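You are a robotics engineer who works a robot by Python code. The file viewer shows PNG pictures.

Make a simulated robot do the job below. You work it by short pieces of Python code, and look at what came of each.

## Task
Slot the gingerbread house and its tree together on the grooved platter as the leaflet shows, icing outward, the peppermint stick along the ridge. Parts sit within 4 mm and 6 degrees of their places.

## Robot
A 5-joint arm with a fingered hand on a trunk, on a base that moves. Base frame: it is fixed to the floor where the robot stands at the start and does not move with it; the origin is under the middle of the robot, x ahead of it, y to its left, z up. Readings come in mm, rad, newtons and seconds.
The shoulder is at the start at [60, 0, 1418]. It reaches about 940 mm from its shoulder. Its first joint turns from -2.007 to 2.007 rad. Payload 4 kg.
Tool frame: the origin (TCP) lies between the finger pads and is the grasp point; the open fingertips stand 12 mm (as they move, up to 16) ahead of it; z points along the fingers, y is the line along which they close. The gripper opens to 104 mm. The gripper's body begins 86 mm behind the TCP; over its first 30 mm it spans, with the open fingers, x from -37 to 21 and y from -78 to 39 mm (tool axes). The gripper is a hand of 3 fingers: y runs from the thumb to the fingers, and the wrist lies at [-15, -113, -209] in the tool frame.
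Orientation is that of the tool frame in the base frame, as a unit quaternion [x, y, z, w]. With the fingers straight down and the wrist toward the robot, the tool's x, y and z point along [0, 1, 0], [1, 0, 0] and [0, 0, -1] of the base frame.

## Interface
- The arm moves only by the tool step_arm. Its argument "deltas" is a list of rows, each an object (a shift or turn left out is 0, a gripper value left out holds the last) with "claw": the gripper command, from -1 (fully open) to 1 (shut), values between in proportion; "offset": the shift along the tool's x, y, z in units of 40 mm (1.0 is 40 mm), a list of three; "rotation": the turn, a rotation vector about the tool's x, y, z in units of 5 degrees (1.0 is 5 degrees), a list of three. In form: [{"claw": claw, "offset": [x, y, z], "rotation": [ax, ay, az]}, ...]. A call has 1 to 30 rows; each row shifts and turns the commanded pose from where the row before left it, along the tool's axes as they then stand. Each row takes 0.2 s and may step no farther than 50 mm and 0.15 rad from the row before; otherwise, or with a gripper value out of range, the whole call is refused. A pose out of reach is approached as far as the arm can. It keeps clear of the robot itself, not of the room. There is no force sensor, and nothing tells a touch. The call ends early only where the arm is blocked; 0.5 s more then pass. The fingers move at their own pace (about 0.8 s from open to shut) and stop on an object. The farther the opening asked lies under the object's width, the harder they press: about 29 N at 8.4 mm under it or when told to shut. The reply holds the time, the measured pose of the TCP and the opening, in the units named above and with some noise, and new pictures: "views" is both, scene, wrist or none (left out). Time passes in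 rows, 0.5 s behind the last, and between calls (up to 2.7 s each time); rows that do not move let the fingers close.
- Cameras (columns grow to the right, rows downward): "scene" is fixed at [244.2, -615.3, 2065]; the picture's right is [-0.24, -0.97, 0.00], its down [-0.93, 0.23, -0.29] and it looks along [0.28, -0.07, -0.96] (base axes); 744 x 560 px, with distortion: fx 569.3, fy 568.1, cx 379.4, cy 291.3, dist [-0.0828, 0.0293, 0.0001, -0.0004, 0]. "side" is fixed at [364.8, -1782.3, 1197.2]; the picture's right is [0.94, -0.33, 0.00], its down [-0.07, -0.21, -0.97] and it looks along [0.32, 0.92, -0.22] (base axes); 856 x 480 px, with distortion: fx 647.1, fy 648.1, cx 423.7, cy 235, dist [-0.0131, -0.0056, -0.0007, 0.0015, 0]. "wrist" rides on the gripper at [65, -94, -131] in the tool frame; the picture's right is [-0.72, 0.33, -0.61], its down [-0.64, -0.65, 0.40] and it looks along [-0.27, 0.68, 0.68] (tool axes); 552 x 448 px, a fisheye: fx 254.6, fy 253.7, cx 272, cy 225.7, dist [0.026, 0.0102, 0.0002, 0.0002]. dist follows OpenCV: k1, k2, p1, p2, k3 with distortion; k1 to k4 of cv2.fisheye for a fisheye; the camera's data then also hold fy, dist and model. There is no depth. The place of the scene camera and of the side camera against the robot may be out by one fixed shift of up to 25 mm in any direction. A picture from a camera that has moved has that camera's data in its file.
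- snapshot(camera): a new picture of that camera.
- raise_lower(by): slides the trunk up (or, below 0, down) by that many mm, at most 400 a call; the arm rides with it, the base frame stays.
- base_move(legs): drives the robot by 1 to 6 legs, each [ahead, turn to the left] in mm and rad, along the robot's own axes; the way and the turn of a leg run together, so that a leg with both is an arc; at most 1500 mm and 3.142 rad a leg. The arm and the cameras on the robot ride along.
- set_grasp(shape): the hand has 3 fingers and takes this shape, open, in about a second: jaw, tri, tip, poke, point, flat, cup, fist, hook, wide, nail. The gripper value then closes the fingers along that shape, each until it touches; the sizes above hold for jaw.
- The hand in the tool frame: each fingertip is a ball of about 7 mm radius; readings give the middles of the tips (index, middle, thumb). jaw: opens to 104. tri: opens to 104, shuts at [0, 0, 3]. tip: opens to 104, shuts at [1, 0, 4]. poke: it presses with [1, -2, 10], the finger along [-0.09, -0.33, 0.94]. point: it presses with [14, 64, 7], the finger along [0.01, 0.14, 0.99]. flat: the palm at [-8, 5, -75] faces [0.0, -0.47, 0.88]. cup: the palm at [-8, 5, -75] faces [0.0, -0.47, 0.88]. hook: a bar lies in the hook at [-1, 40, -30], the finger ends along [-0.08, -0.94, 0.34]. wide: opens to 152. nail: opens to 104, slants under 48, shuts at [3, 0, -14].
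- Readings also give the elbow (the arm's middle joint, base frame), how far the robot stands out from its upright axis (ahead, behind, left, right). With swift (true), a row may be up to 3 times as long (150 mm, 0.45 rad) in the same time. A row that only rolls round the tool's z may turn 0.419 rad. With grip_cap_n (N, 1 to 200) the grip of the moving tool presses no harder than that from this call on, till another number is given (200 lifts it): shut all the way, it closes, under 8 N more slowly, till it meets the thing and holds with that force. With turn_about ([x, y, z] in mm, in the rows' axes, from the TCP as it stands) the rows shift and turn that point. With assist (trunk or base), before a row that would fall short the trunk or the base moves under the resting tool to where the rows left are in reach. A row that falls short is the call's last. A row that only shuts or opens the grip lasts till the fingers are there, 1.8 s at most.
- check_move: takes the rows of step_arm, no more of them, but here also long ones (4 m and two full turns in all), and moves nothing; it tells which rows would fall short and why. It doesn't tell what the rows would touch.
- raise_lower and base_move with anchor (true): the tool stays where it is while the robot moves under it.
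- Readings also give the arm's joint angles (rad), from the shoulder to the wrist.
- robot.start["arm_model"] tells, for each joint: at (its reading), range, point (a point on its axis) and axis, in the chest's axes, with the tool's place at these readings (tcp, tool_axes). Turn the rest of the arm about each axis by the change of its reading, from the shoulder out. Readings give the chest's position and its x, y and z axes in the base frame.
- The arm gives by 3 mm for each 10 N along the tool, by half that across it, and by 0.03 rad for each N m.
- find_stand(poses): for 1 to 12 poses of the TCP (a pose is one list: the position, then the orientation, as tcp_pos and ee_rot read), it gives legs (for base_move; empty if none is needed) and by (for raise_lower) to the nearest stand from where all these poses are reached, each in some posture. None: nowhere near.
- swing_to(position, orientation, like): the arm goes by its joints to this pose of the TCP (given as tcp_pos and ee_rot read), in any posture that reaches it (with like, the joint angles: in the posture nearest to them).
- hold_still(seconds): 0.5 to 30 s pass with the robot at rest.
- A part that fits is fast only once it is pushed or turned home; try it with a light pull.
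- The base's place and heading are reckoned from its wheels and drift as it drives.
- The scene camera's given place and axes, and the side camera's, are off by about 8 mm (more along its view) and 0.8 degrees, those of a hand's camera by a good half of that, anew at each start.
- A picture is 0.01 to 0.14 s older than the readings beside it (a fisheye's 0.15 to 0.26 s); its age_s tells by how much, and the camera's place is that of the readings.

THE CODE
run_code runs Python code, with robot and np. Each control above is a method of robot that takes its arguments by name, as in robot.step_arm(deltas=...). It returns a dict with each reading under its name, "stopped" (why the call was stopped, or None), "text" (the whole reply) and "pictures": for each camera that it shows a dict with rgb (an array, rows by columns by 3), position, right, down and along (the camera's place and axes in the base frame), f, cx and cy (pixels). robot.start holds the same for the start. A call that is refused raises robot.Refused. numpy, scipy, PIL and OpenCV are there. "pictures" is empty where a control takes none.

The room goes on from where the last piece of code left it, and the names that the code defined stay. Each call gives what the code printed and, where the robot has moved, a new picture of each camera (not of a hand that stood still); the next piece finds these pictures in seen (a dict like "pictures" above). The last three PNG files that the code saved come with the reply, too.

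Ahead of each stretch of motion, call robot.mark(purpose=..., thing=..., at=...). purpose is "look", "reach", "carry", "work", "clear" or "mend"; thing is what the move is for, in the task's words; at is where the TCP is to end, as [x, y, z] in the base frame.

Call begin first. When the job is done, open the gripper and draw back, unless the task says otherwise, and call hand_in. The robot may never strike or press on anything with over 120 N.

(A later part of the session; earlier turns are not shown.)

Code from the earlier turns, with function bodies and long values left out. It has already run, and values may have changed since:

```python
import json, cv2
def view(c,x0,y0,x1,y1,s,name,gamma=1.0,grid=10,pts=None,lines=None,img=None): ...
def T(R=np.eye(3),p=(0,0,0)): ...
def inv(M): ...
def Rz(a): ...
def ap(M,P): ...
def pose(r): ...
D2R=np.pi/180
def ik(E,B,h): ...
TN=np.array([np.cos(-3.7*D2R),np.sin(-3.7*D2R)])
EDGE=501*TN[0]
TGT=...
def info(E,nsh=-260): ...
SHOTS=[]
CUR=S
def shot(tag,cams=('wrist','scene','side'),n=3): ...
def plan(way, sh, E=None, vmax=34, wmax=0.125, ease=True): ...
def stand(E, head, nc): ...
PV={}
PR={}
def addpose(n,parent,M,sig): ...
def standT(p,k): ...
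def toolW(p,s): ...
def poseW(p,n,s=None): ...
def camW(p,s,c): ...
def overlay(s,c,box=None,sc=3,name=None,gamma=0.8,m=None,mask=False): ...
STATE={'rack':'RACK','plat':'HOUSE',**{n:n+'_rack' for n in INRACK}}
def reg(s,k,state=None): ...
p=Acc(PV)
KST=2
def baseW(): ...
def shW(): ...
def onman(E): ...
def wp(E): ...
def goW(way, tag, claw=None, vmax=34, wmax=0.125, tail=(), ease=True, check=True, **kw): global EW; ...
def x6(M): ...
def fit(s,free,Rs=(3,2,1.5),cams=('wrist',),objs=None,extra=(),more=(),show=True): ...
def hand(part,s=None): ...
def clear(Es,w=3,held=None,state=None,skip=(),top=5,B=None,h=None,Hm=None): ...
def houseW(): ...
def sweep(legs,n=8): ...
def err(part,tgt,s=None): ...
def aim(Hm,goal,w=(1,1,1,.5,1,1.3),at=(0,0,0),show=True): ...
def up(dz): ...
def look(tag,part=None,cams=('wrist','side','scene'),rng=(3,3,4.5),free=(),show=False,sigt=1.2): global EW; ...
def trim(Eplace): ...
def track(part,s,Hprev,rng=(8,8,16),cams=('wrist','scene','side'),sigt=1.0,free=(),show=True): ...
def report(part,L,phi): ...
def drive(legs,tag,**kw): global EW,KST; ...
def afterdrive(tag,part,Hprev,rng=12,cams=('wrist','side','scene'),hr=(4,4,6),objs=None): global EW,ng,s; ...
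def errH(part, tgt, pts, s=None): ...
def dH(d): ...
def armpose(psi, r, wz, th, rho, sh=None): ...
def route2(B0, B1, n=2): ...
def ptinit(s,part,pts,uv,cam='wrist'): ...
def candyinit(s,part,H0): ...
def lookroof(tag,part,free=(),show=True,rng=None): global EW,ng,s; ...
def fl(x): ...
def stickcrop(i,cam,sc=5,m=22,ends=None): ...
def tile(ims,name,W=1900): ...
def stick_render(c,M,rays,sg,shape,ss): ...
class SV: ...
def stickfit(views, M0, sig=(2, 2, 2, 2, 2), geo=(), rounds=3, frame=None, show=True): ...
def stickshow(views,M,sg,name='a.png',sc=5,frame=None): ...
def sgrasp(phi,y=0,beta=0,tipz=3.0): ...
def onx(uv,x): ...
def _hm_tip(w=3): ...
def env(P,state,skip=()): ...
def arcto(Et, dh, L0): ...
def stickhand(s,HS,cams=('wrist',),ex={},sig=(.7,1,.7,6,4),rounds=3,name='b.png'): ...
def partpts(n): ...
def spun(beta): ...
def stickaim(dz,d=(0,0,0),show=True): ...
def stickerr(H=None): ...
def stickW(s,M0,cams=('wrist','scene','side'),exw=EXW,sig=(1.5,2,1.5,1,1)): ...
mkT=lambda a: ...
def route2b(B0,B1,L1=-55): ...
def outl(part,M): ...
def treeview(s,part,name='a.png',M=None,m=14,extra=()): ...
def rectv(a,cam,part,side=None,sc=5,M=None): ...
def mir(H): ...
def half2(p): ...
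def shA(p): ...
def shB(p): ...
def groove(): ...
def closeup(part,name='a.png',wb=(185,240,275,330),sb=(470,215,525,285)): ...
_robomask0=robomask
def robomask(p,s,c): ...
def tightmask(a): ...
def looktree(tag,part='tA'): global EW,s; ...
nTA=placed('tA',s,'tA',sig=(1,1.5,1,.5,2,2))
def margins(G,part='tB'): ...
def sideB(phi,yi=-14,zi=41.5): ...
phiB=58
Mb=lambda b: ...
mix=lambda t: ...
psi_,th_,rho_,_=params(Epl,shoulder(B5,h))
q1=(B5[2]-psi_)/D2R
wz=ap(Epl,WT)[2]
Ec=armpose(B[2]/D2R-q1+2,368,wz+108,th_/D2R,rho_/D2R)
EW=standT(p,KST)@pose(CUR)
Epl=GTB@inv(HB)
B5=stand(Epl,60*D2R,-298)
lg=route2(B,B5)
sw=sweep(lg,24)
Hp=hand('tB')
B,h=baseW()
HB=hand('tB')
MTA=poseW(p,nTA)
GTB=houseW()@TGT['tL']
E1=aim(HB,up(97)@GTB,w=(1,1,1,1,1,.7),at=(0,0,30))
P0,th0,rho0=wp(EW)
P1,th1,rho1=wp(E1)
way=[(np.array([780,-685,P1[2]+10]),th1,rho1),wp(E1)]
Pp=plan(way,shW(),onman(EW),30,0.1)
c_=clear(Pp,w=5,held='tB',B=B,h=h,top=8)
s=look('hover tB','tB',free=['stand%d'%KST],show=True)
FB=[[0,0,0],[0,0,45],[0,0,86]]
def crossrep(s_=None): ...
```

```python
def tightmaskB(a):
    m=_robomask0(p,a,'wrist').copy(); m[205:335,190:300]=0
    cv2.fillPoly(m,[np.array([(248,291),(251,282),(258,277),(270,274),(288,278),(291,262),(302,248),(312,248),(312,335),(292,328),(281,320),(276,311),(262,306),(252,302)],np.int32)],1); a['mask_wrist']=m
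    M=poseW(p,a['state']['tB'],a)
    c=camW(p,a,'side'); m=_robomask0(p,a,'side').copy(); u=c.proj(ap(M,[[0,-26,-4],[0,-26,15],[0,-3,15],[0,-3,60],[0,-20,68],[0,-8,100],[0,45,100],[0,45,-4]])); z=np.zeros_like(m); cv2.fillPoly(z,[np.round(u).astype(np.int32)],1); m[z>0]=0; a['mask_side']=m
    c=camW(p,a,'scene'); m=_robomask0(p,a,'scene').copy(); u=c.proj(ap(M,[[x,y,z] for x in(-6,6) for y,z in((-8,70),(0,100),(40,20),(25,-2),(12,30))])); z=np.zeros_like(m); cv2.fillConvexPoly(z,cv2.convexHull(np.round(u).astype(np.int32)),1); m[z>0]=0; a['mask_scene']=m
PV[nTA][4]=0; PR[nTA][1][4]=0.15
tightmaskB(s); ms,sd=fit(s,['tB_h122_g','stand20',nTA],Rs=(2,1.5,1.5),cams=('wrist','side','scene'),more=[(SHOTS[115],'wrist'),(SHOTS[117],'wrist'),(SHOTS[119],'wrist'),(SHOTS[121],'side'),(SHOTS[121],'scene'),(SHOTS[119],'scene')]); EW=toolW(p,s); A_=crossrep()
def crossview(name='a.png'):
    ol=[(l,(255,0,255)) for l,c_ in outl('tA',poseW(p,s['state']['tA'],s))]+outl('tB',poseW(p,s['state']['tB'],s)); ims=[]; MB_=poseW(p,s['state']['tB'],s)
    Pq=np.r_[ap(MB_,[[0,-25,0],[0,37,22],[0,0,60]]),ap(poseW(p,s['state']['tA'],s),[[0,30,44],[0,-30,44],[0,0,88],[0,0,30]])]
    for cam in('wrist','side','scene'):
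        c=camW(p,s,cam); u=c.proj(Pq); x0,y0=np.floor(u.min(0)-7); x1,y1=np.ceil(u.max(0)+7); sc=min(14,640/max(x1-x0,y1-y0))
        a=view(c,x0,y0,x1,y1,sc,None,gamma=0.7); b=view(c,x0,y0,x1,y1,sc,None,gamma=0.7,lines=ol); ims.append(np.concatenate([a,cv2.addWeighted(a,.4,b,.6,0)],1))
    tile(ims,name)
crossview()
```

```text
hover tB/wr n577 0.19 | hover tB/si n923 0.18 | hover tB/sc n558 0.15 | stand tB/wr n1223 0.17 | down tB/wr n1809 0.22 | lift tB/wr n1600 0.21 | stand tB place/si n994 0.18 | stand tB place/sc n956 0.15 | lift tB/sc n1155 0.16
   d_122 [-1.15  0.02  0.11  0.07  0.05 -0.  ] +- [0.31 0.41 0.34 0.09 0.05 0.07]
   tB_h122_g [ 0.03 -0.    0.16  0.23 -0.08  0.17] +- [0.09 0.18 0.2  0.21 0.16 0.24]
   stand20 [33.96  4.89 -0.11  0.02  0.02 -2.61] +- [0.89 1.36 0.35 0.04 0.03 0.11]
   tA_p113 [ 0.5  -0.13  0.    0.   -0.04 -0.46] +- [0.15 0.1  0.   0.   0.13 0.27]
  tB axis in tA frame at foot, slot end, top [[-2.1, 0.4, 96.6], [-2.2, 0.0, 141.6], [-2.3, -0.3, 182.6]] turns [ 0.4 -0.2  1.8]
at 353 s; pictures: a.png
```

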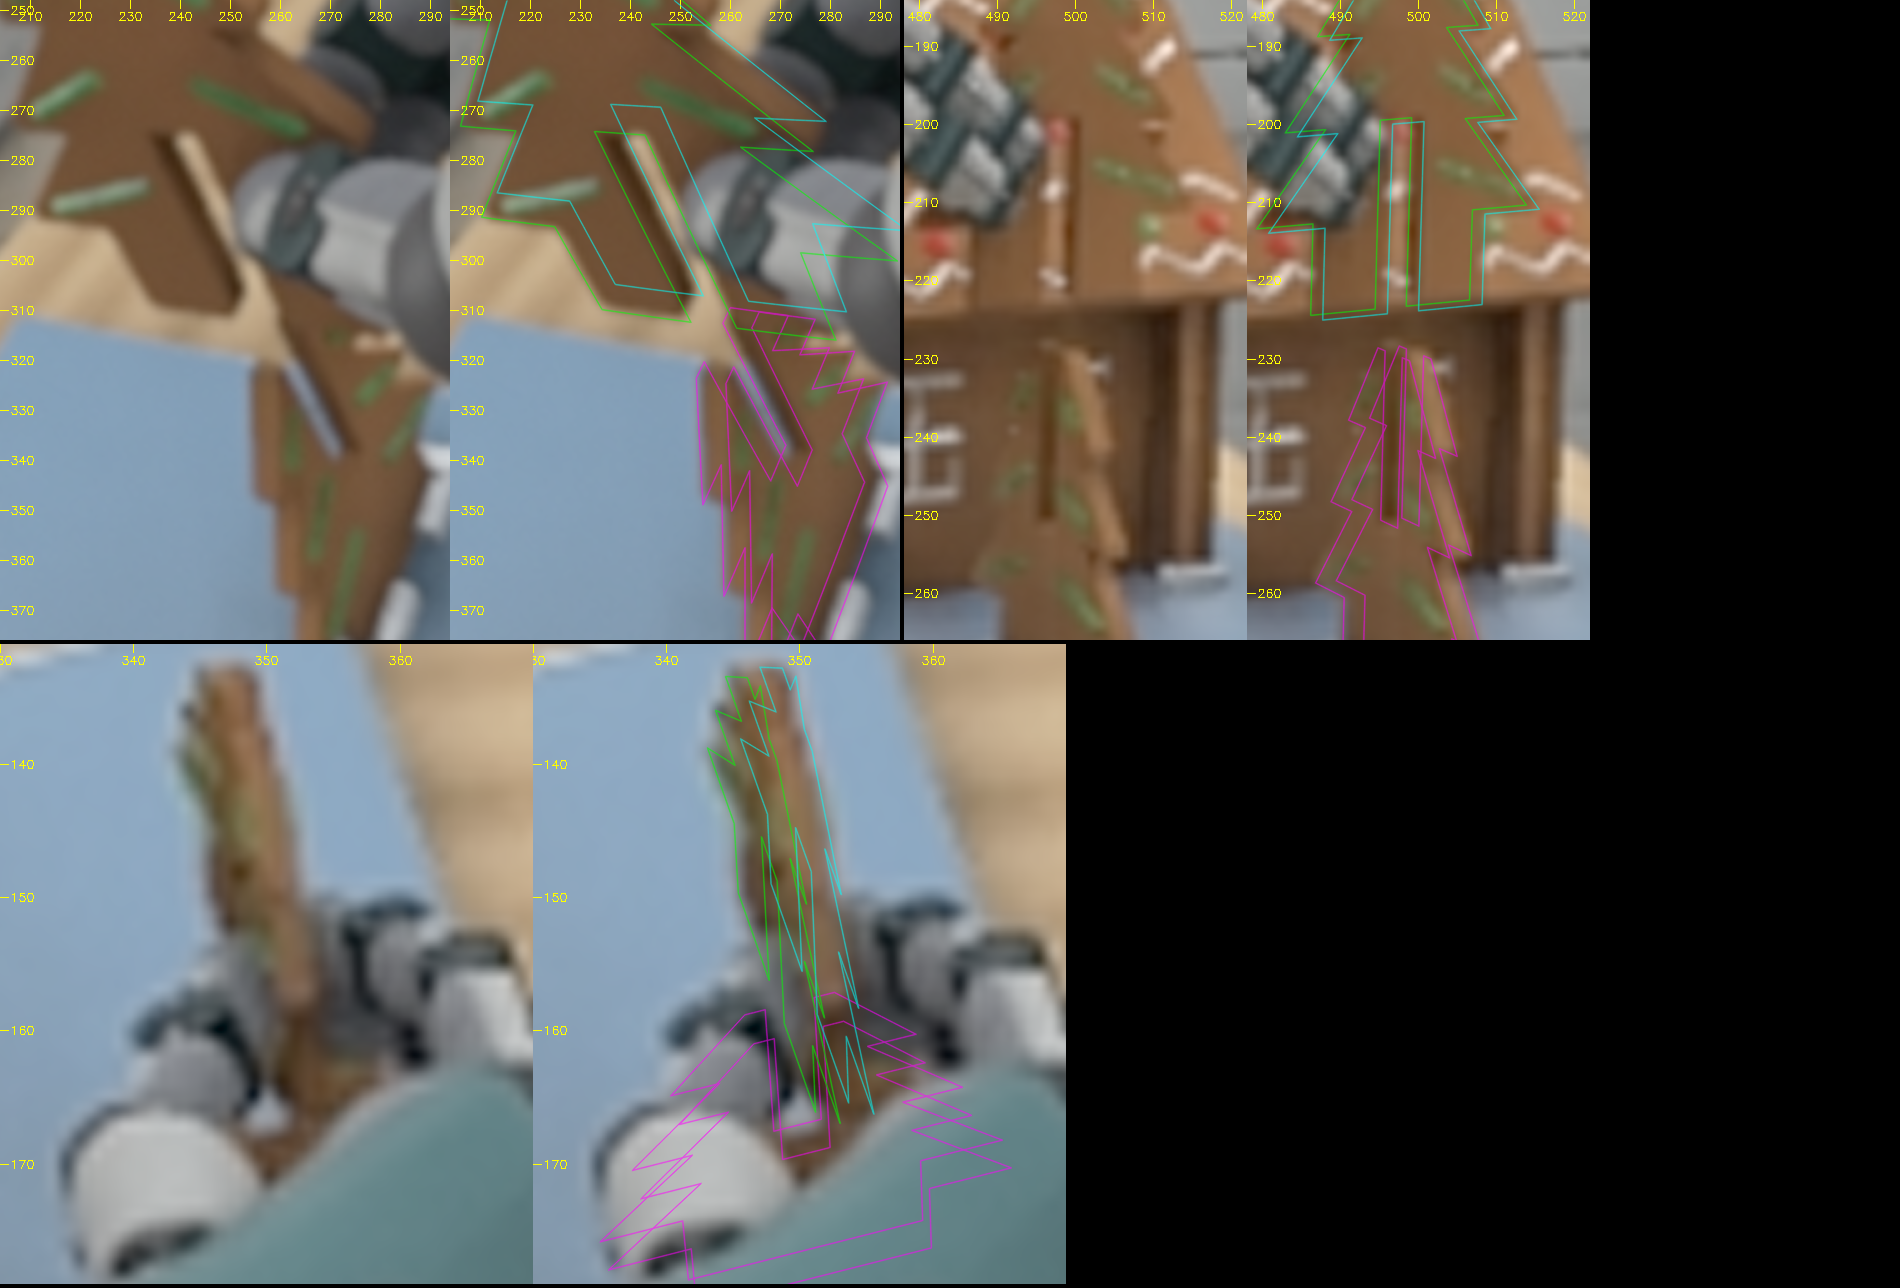

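```python
def lookB(tag,freeA=True):
    global s,EW,nTA
    s=look(tag,'tB',free=['stand%d'%KST]); tightmaskB(s); fr=['tB_h%d_g'%s['id'],'stand%d'%KST]
    if freeA:
        n='tA_p%d'%s['id']; addpose(n,'HOUSE',inv(houseW())@poseW(p,STATE['tA']),(.6,.6,1e-4,1e-4,1.0,.8)); STATE['tA']=n; s['state']['tA']=n; nTA=n; fr.append(n)
    fit(s,fr,Rs=(2,1.5,1.5),cams=('wrist','side','scene'),show=False); EW=toolW(p,s)
    print('  tA',err('tA','tA').round(1),'tB in hand vs before',PV[fr[0]].round(1),'chest',CUR['chest axes'][2]); return crossrep()
r=goW([dH([2.1,-0.3,-5])@EW,dH([2.1,-0.3,-43])@EW],'enter tB',vmax=6,wmax=0.03,tail=[None,None]); A_=lookB('enter tB'); crossview()
```

```text
rows 9 joint margins [0.19 1.28 1.2  1.67 1.84] max wrist dist 610 off 0.00 deg
enter tB t 355.0 stop None tcp [851.0, -688.4, 962.6] w 5.5 q [ 1.763  1.042  1.23  -0.335  1.159] base [149.4, -264.8, 1.1] chest [149.2, -261.4, 1109.4]
  reading - plan (tool axes) mm [0.2 1.3 0.4] deg [ 0.13 -0.05 -0.2 ] tips [[3.0, 8.7, 3.2], [-11.9, 9.4, 3.5], [-1.3, -5.7, 1.6]]
  tool against plan [-0.08  1.12  0.98  0.15  0.22 -0.04] d [-0.35 -0.04  0.22  0.04  0.22  0.12]
  tA [ 0.7  0.   0.  -0.  -0.2 -0.6] tB in hand vs before [-0.1  0.   0.   0.5 -0.3  0.1] chest [0.0001, -0.0001, 1.0]
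  tB axis in tA frame at foot, slot end, top [[1.9, -0.1, 53.0], [2.0, -0.7, 98.0], [2.1, -1.3, 139.0]] turns [0.8 0.1 2.5]
at 355 s; pictures: scene, wrist, side, a.png
```

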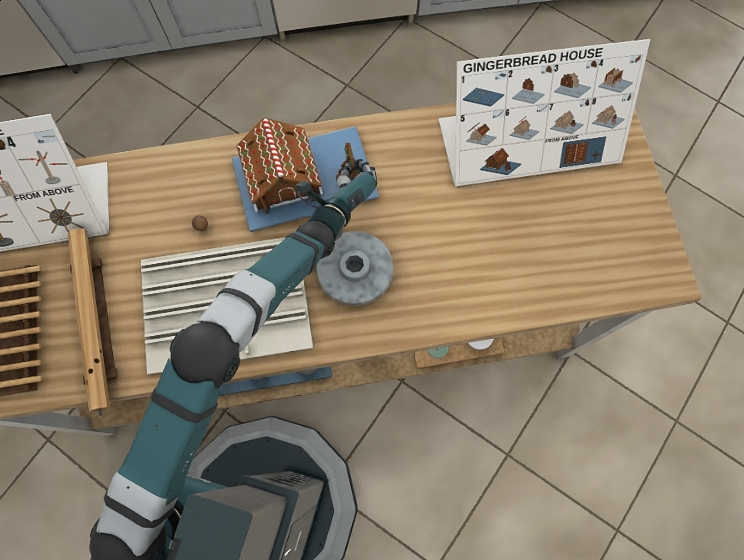

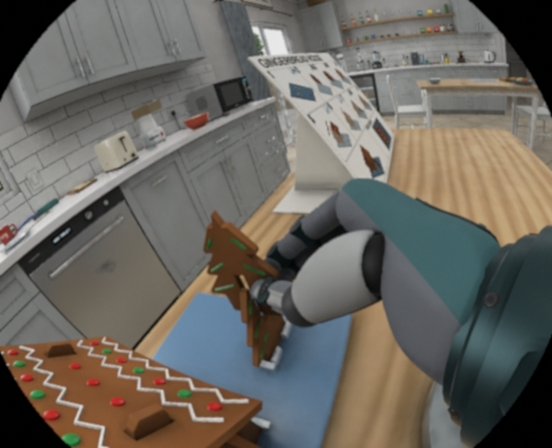

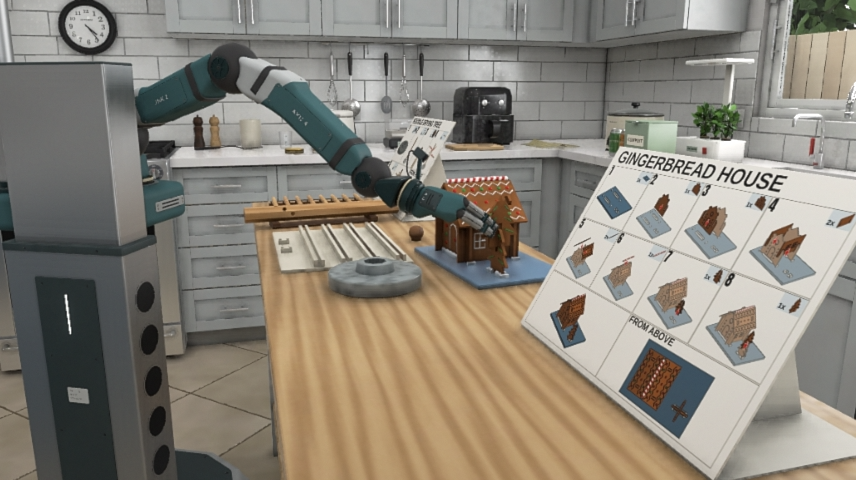

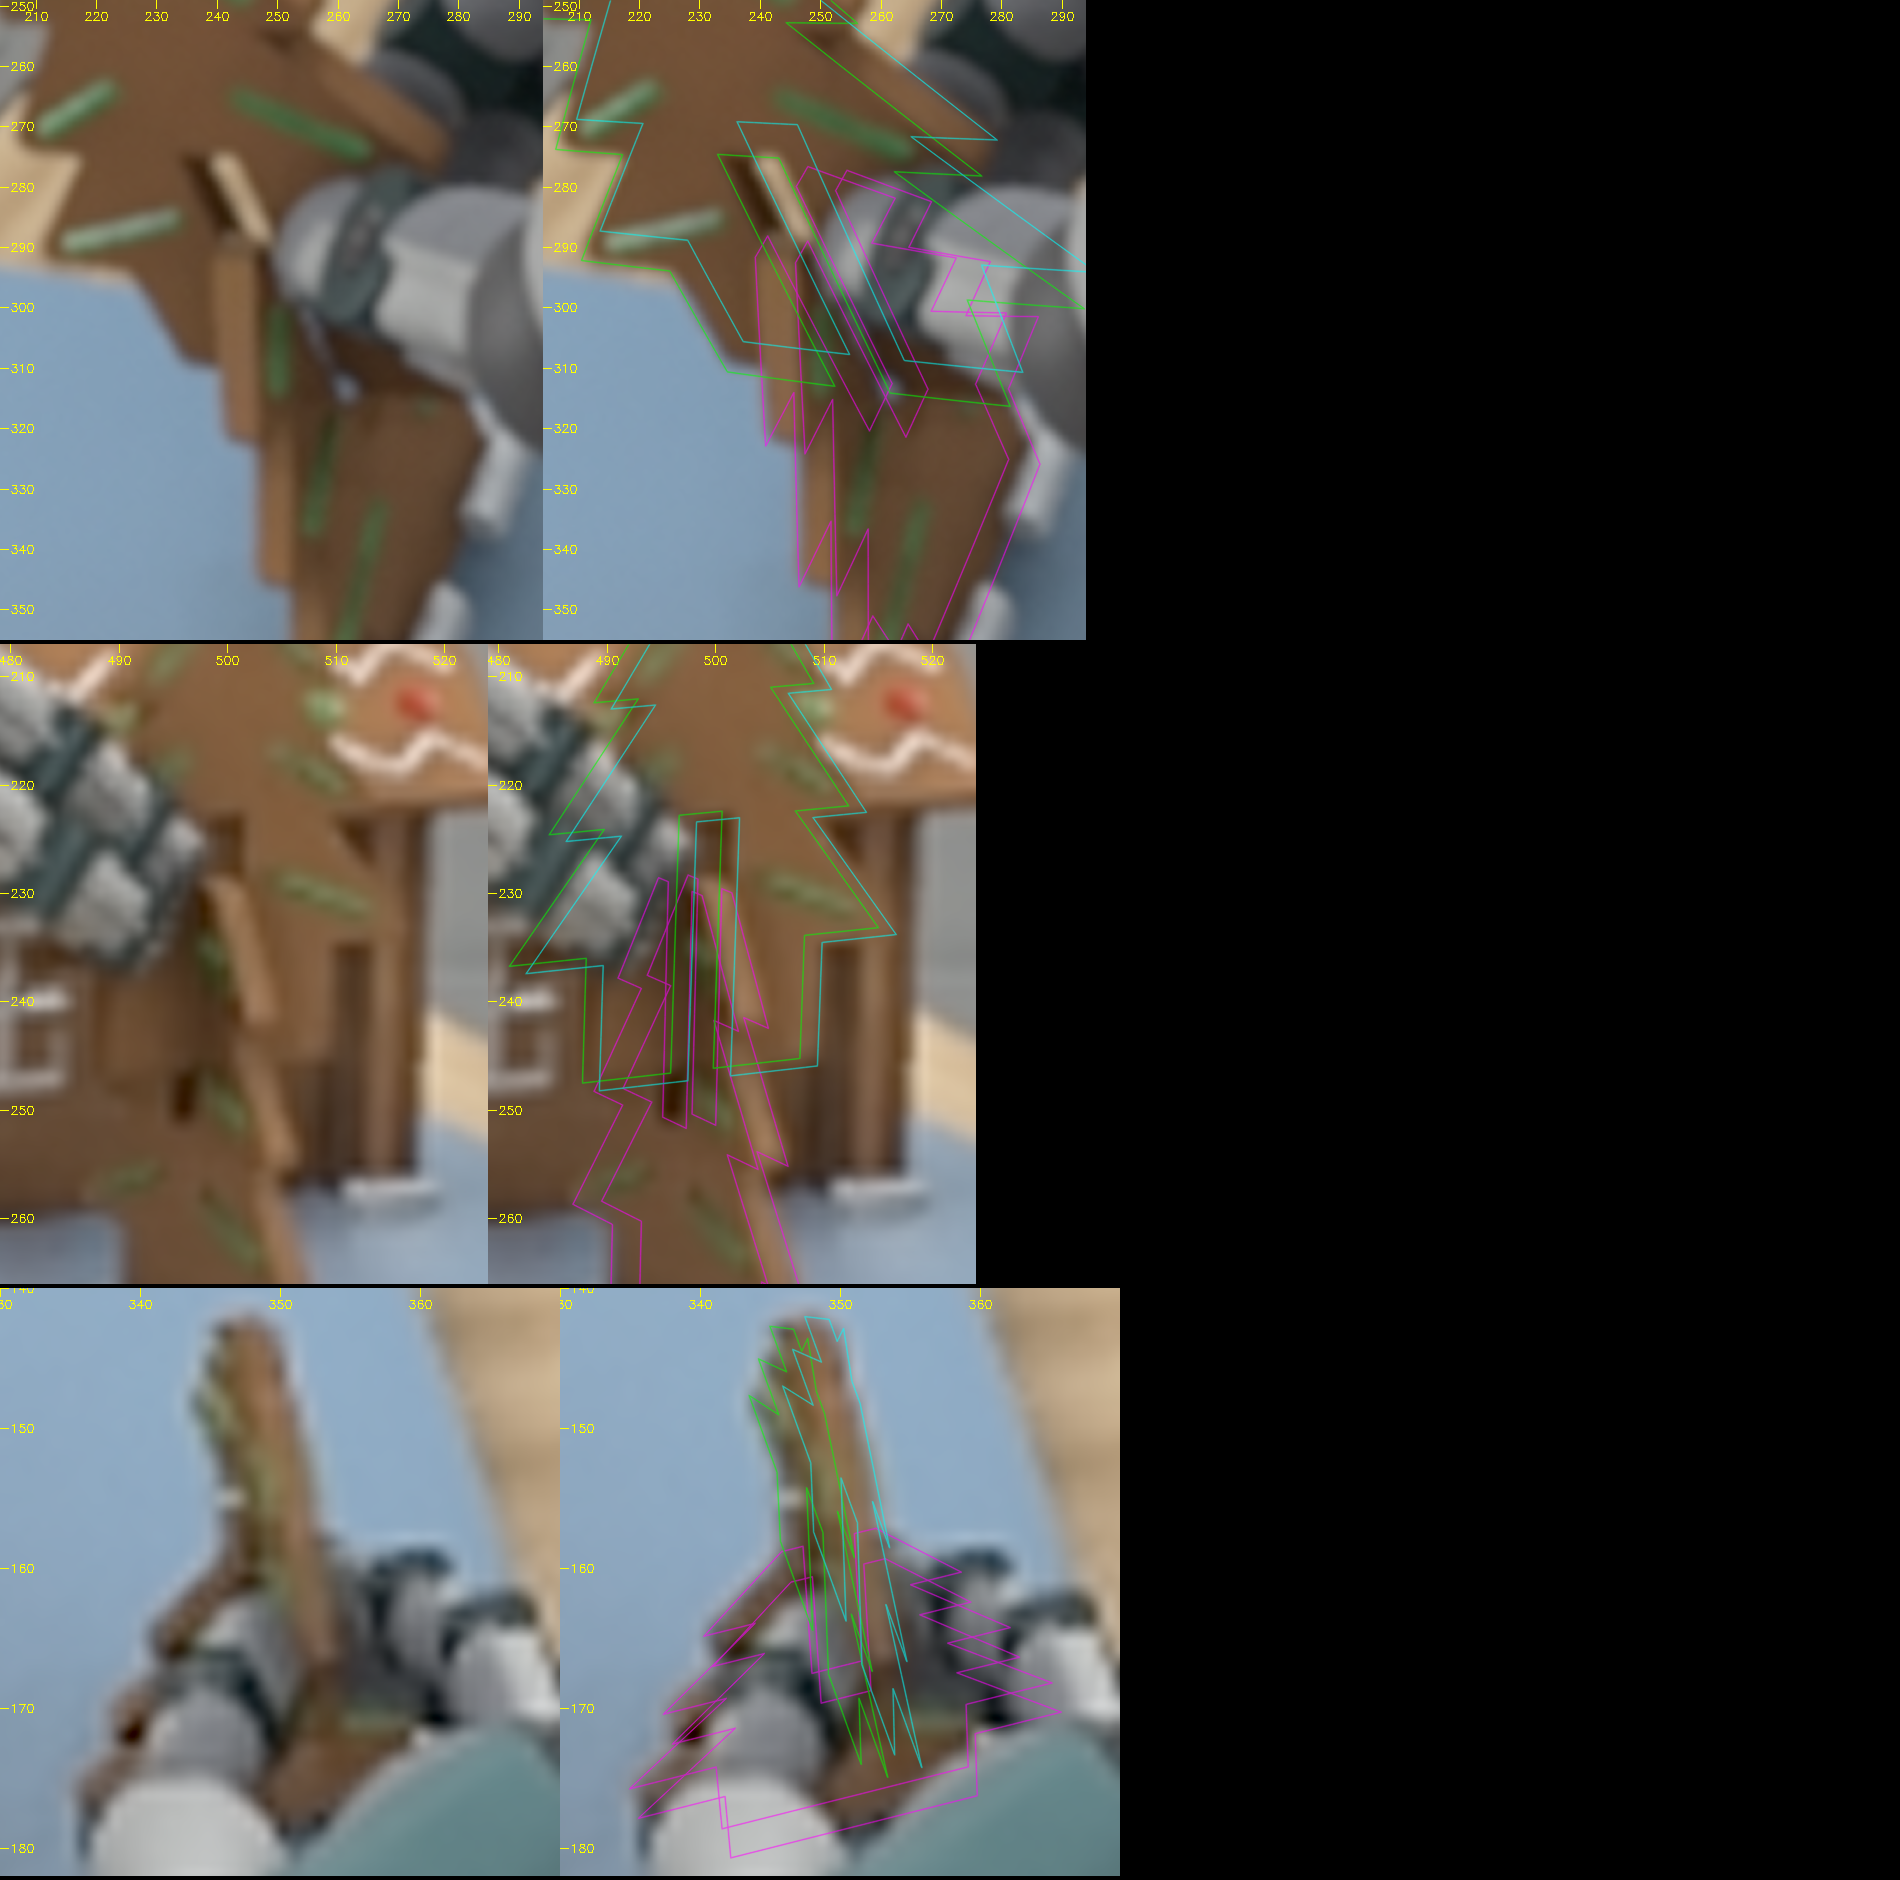

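```python
r=goW([dH([-1.7,0.5,-4.5])@EW],'align tB',vmax=2.5,wmax=0.03,tail=[None,None]); A_=lookB('align tB'); crossview()
```

```text
rows 3 joint margins [0.19 1.36 1.19 1.66 1.84] max wrist dist 611 off 0.00 deg
align tB t 356.1 stop None tcp [850.1, -685.6, 957.4] w 5.5 q [ 1.763  1.044  1.243 -0.349  1.159] base [149.4, -264.8, 1.1] chest [149.3, -261.4, 1109.4]
  reading - plan (tool axes) mm [ 0.4 -2.3  0.6] deg [ 0.19 -0.17 -0.08] tips [[3.0, 8.7, 3.2], [-11.9, 9.4, 3.5], [-1.3, -5.7, 1.6]]
  tool against plan [ 0.21 -1.59  0.49  0.24  0.08 -0.02] d [-0.22 -0.02  0.13 -0.01  0.24  0.05]
  tA [ 0.6 -0.2 -0.   0.  -0.1 -0.8] tB in hand vs before [ 0.  -0.1 -0.1 -0.1  0.1  0. ] chest [0.0001, -0.0001, 1.0]
  tB axis in tA frame at foot, slot end, top [[-0.4, 1.6, 48.7], [-0.5, 1.0, 93.7], [-0.6, 0.5, 134.7]] turns [ 0.7 -0.1  2.5]
at 356 s; pictures: scene, wrist, side, a.png
```

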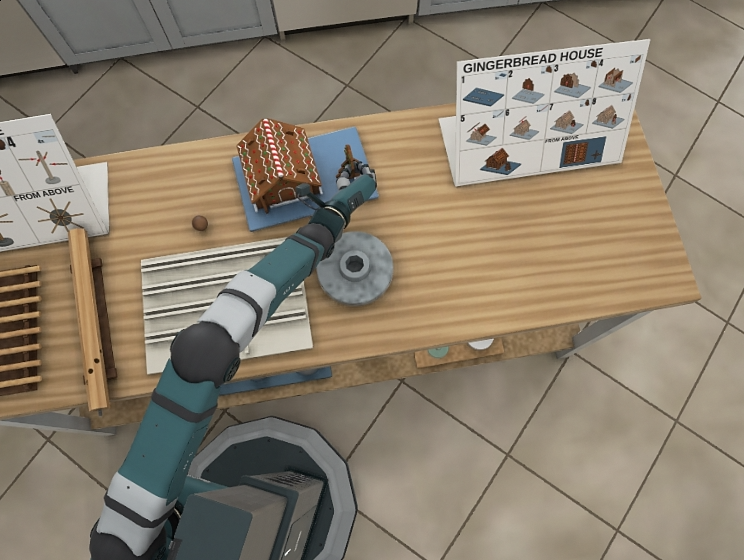

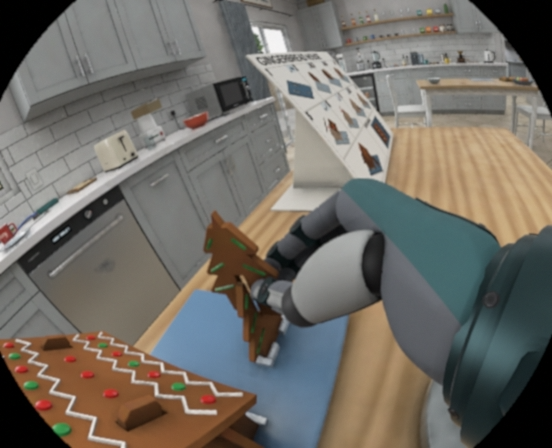

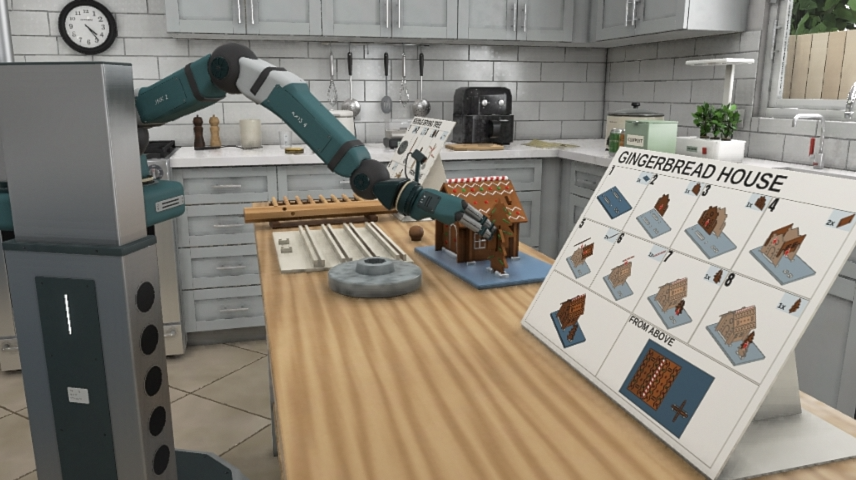

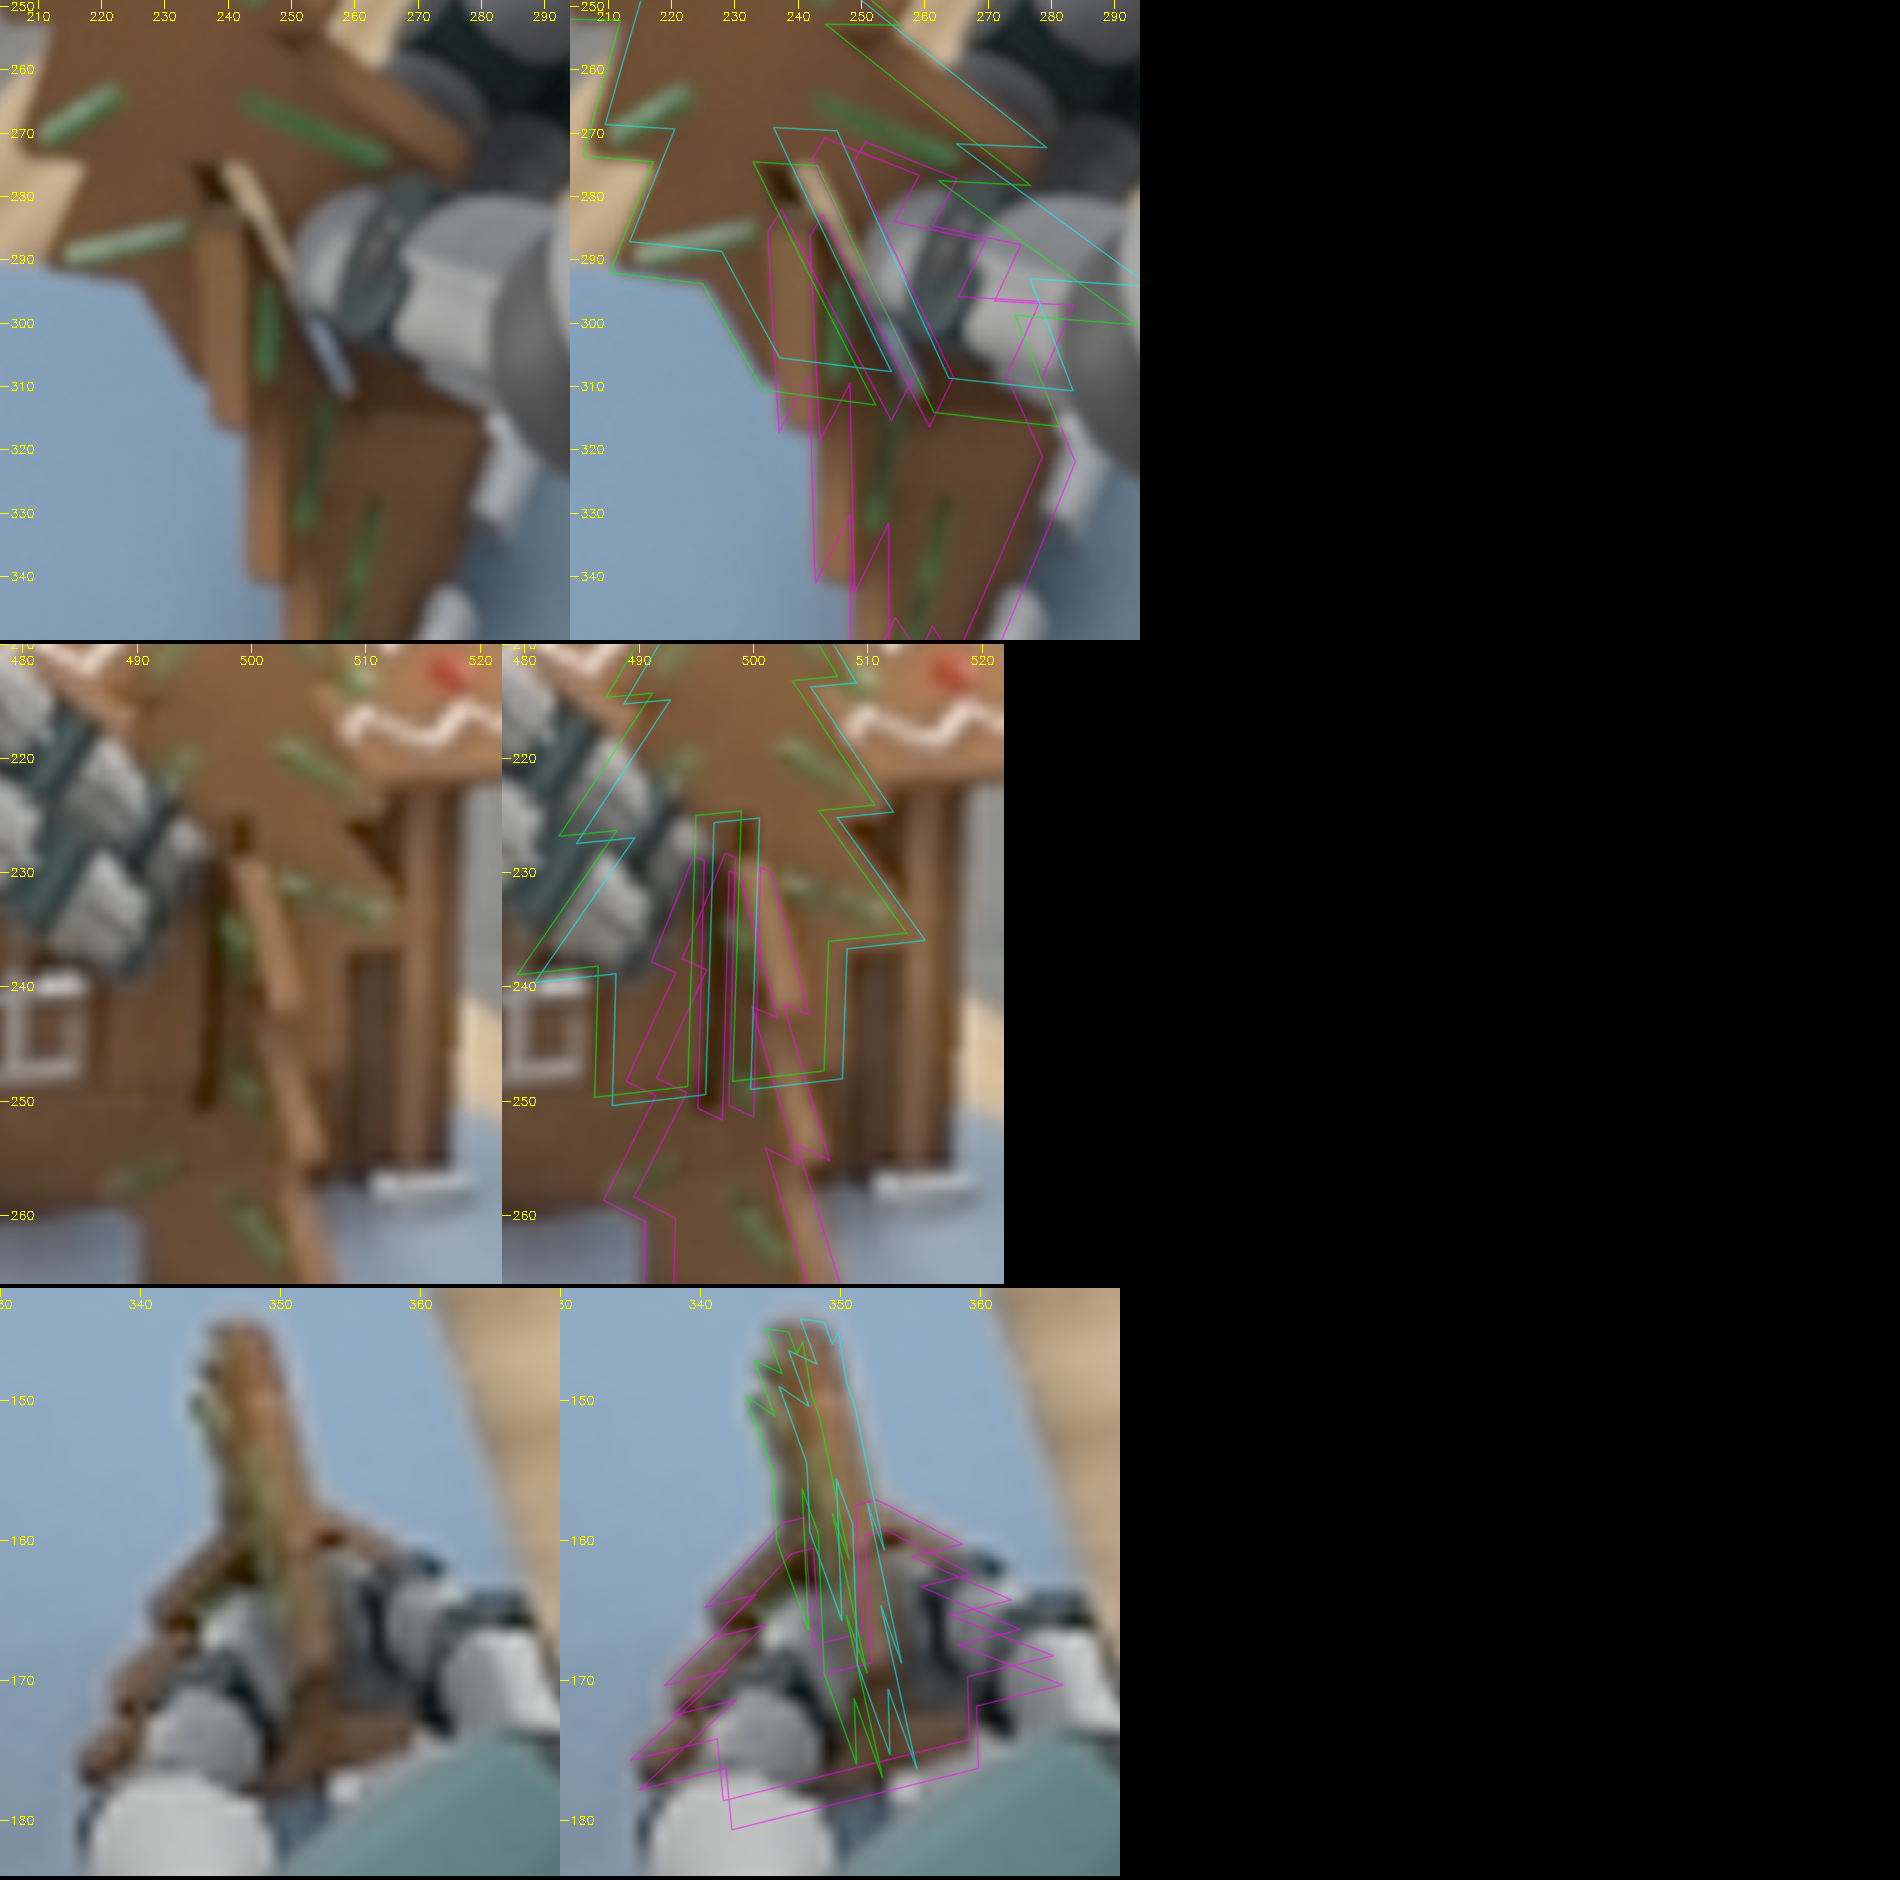

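```python
r=goW([dH([0.1,-0.6,-2.5])@EW,dH([0.1,-0.6,-12])@EW],'engage tB',vmax=3,wmax=0.03,tail=[None,None]); A_=lookB('engage tB'); crossview()
```

```text
rows 6 joint margins [0.19 1.37 1.19 1.64 1.84] max wrist dist 611 off 0.00 deg
engage tB t 357.8 stop None tcp [850.3, -687.7, 945.7] w 5.5 q [ 1.763  1.072  1.225 -0.361  1.157] base [149.4, -264.8, 1.1] chest [149.2, -261.4, 1109.4]
  reading - plan (tool axes) mm [ 0.3  0.8 -0. ] deg [ 0.12 -0.17 -0.07] tips [[3.0, 8.7, 3.2], [-11.9, 9.4, 3.5], [-0.8, -4.5, 0.9]]
  tool against plan [-0.59  1.26  0.39  0.13  0.02  0.01] d [-0.03 -0.    0.02  0.02  0.16  0.07]
  tA [ 0.8 -0.4  0.  -0.  -0.2 -0.8] tB in hand vs before [-0.  -0.1  0.   0.3  0.1  0. ] chest [0.0001, -0.0001, 1.0]
  tB axis in tA frame at foot, slot end, top [[-0.1, 0.3, 36.3], [-0.0, -0.4, 81.3], [0.0, -1.1, 122.3]] turns [0.9 0.  2.8]
at 358 s; pictures: scene, wrist, side, a.png
```

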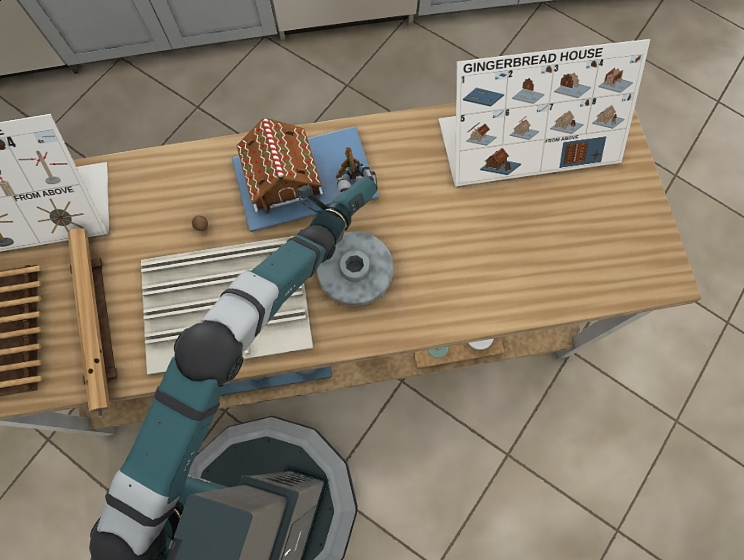

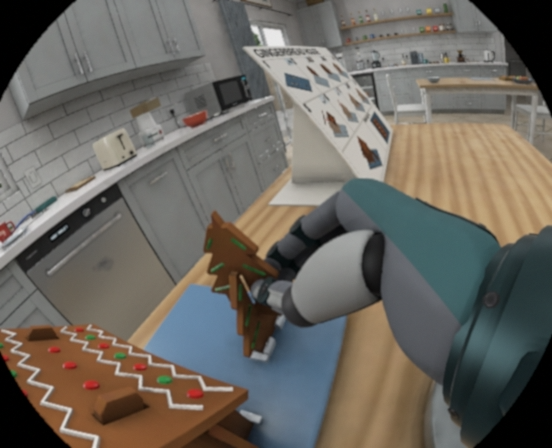

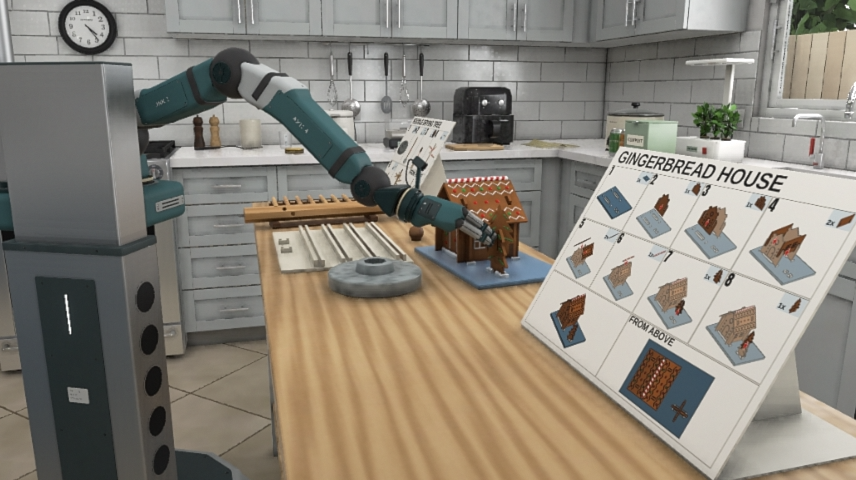

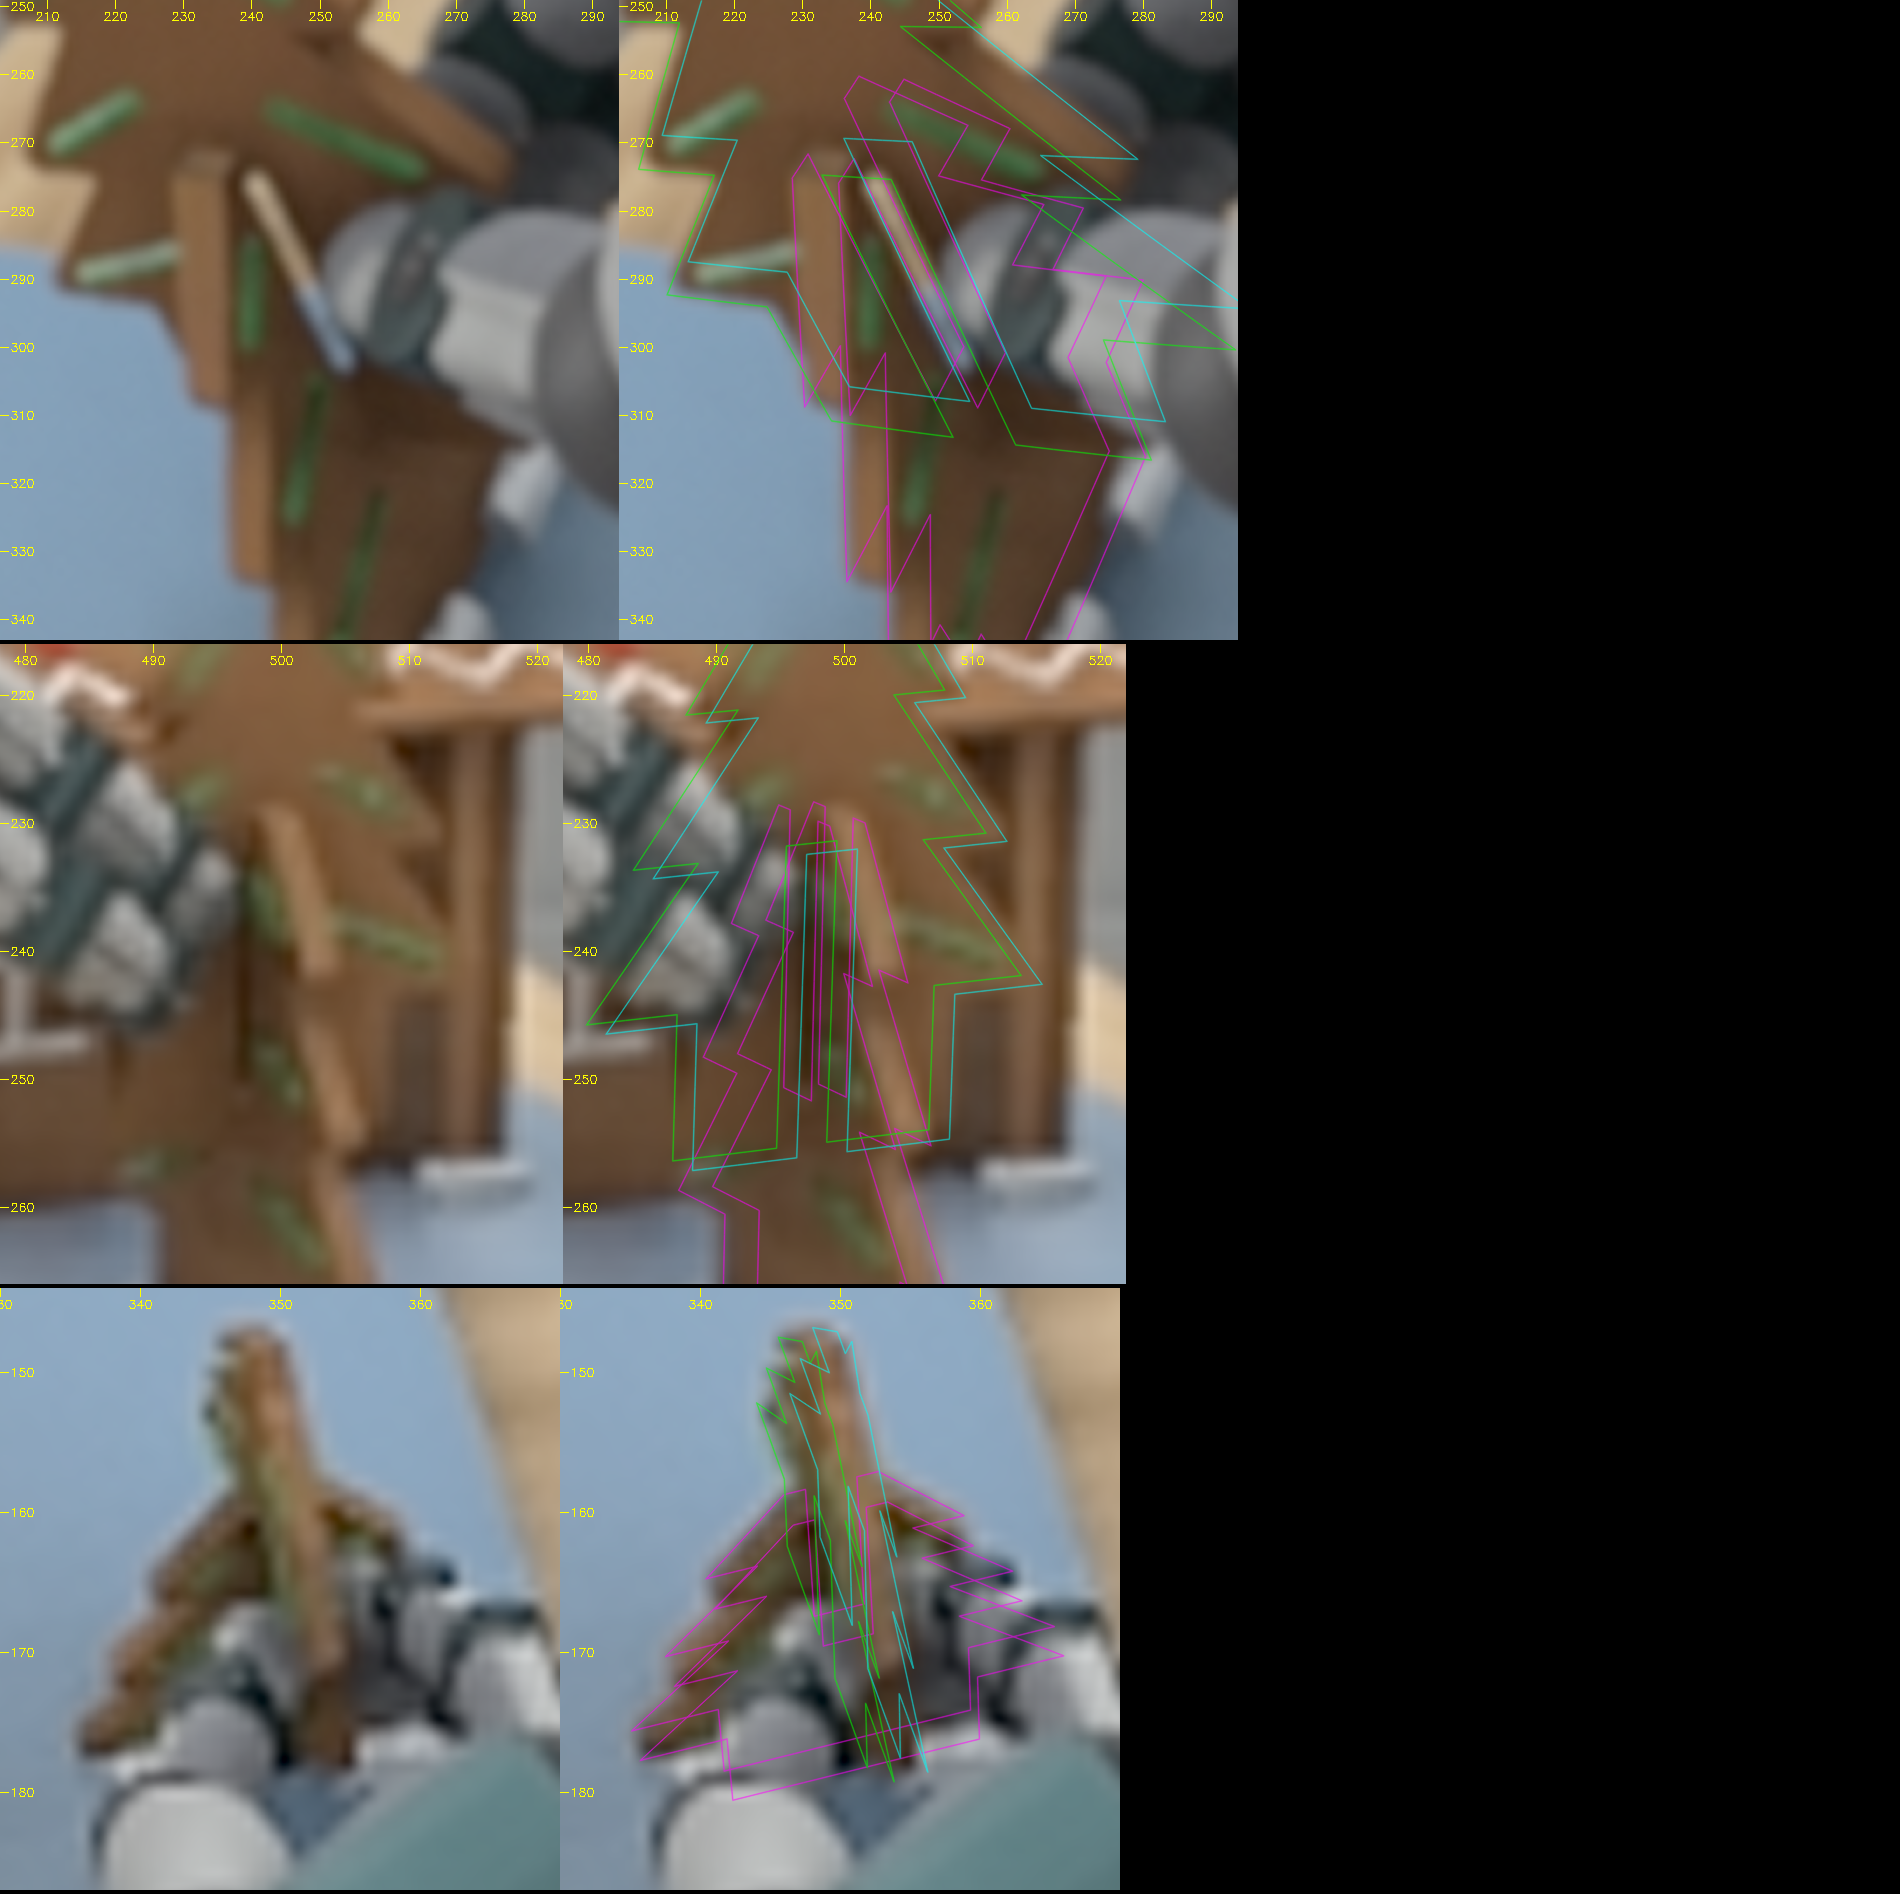

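```python
E1=dH([-0.2,0.4,-34.3])@EW; B,h=baseW(); clear([E1],w=5,state={k:v for k,v in STATE.items() if k!='tB'},B=B,h=h,top=12)
r=goW([E1],'seat tB',vmax=6,wmax=0.03,tail=[None,None]); A_=lookB('seat tB'); print(errH('tB','tL',[[0,21.5,0],[0,-21.5,0],[0,0,86]]).round(1).tolist(),err('tB','tL').round(1)); crossview()
```

```text
clear: index-tA 4.4@0, thumb-tA 7.7@0, middle-tA 13.1@0, middle-plat 18.3@0, thumb-plat 23.6@0, index-plat 29.4@0, middle-table 30.3@0, thumb-rA 34.3@0, ring-disc 35.1@0, palm-disc 37.9@0, thumb-table 38.3@0, wrist-disc 39.1@0
rows 7 joint margins [0.19 1.4  1.15 1.61 1.84] max wrist dist 617 off 0.00 deg
seat tB t 359.7 stop None tcp [849.0, -686.2, 910.5] w 5.5 q [ 1.763  1.14   1.203 -0.407  1.159] base [149.4, -264.8, 1.1] chest [149.3, -261.4, 1109.4]
  reading - plan (tool axes) mm [-0.3 -1.7 -0.8] deg [ 0.14 -0.12 -0.11] tips [[3.0, 8.7, 3.2], [-11.9, 9.4, 3.5], [-0.8, -4.5, 0.9]]
  tool against plan [ 0.24 -1.52 -0.69  0.19  0.02  0.02] d [ 0.19  0.02 -0.11  0.05  0.13  0.12]
  tA [ 0.4 -0.3 -0.   0.  -0.  -1. ] tB in hand vs before [-0.  -0.2 -0.4 -0.   0.1 -0.2] chest [0.0001, -0.0001, 1.0]
  tB axis in tA frame at foot, slot end, top [[-0.9, 1.9, 2.9], [-1.0, 1.2, 47.9], [-1.1, 0.7, 88.9]] turns [ 0.8 -0.2  3.1]
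[[-0.4, 2.4, 3.0], [-0.4, 0.8, 2.8], [-0.7, 0.4, 2.9]] [-1.6 -0.4  2.9  0.2  0.8  2. ]
at 360 s; pictures: scene, wrist, side, a.png
```

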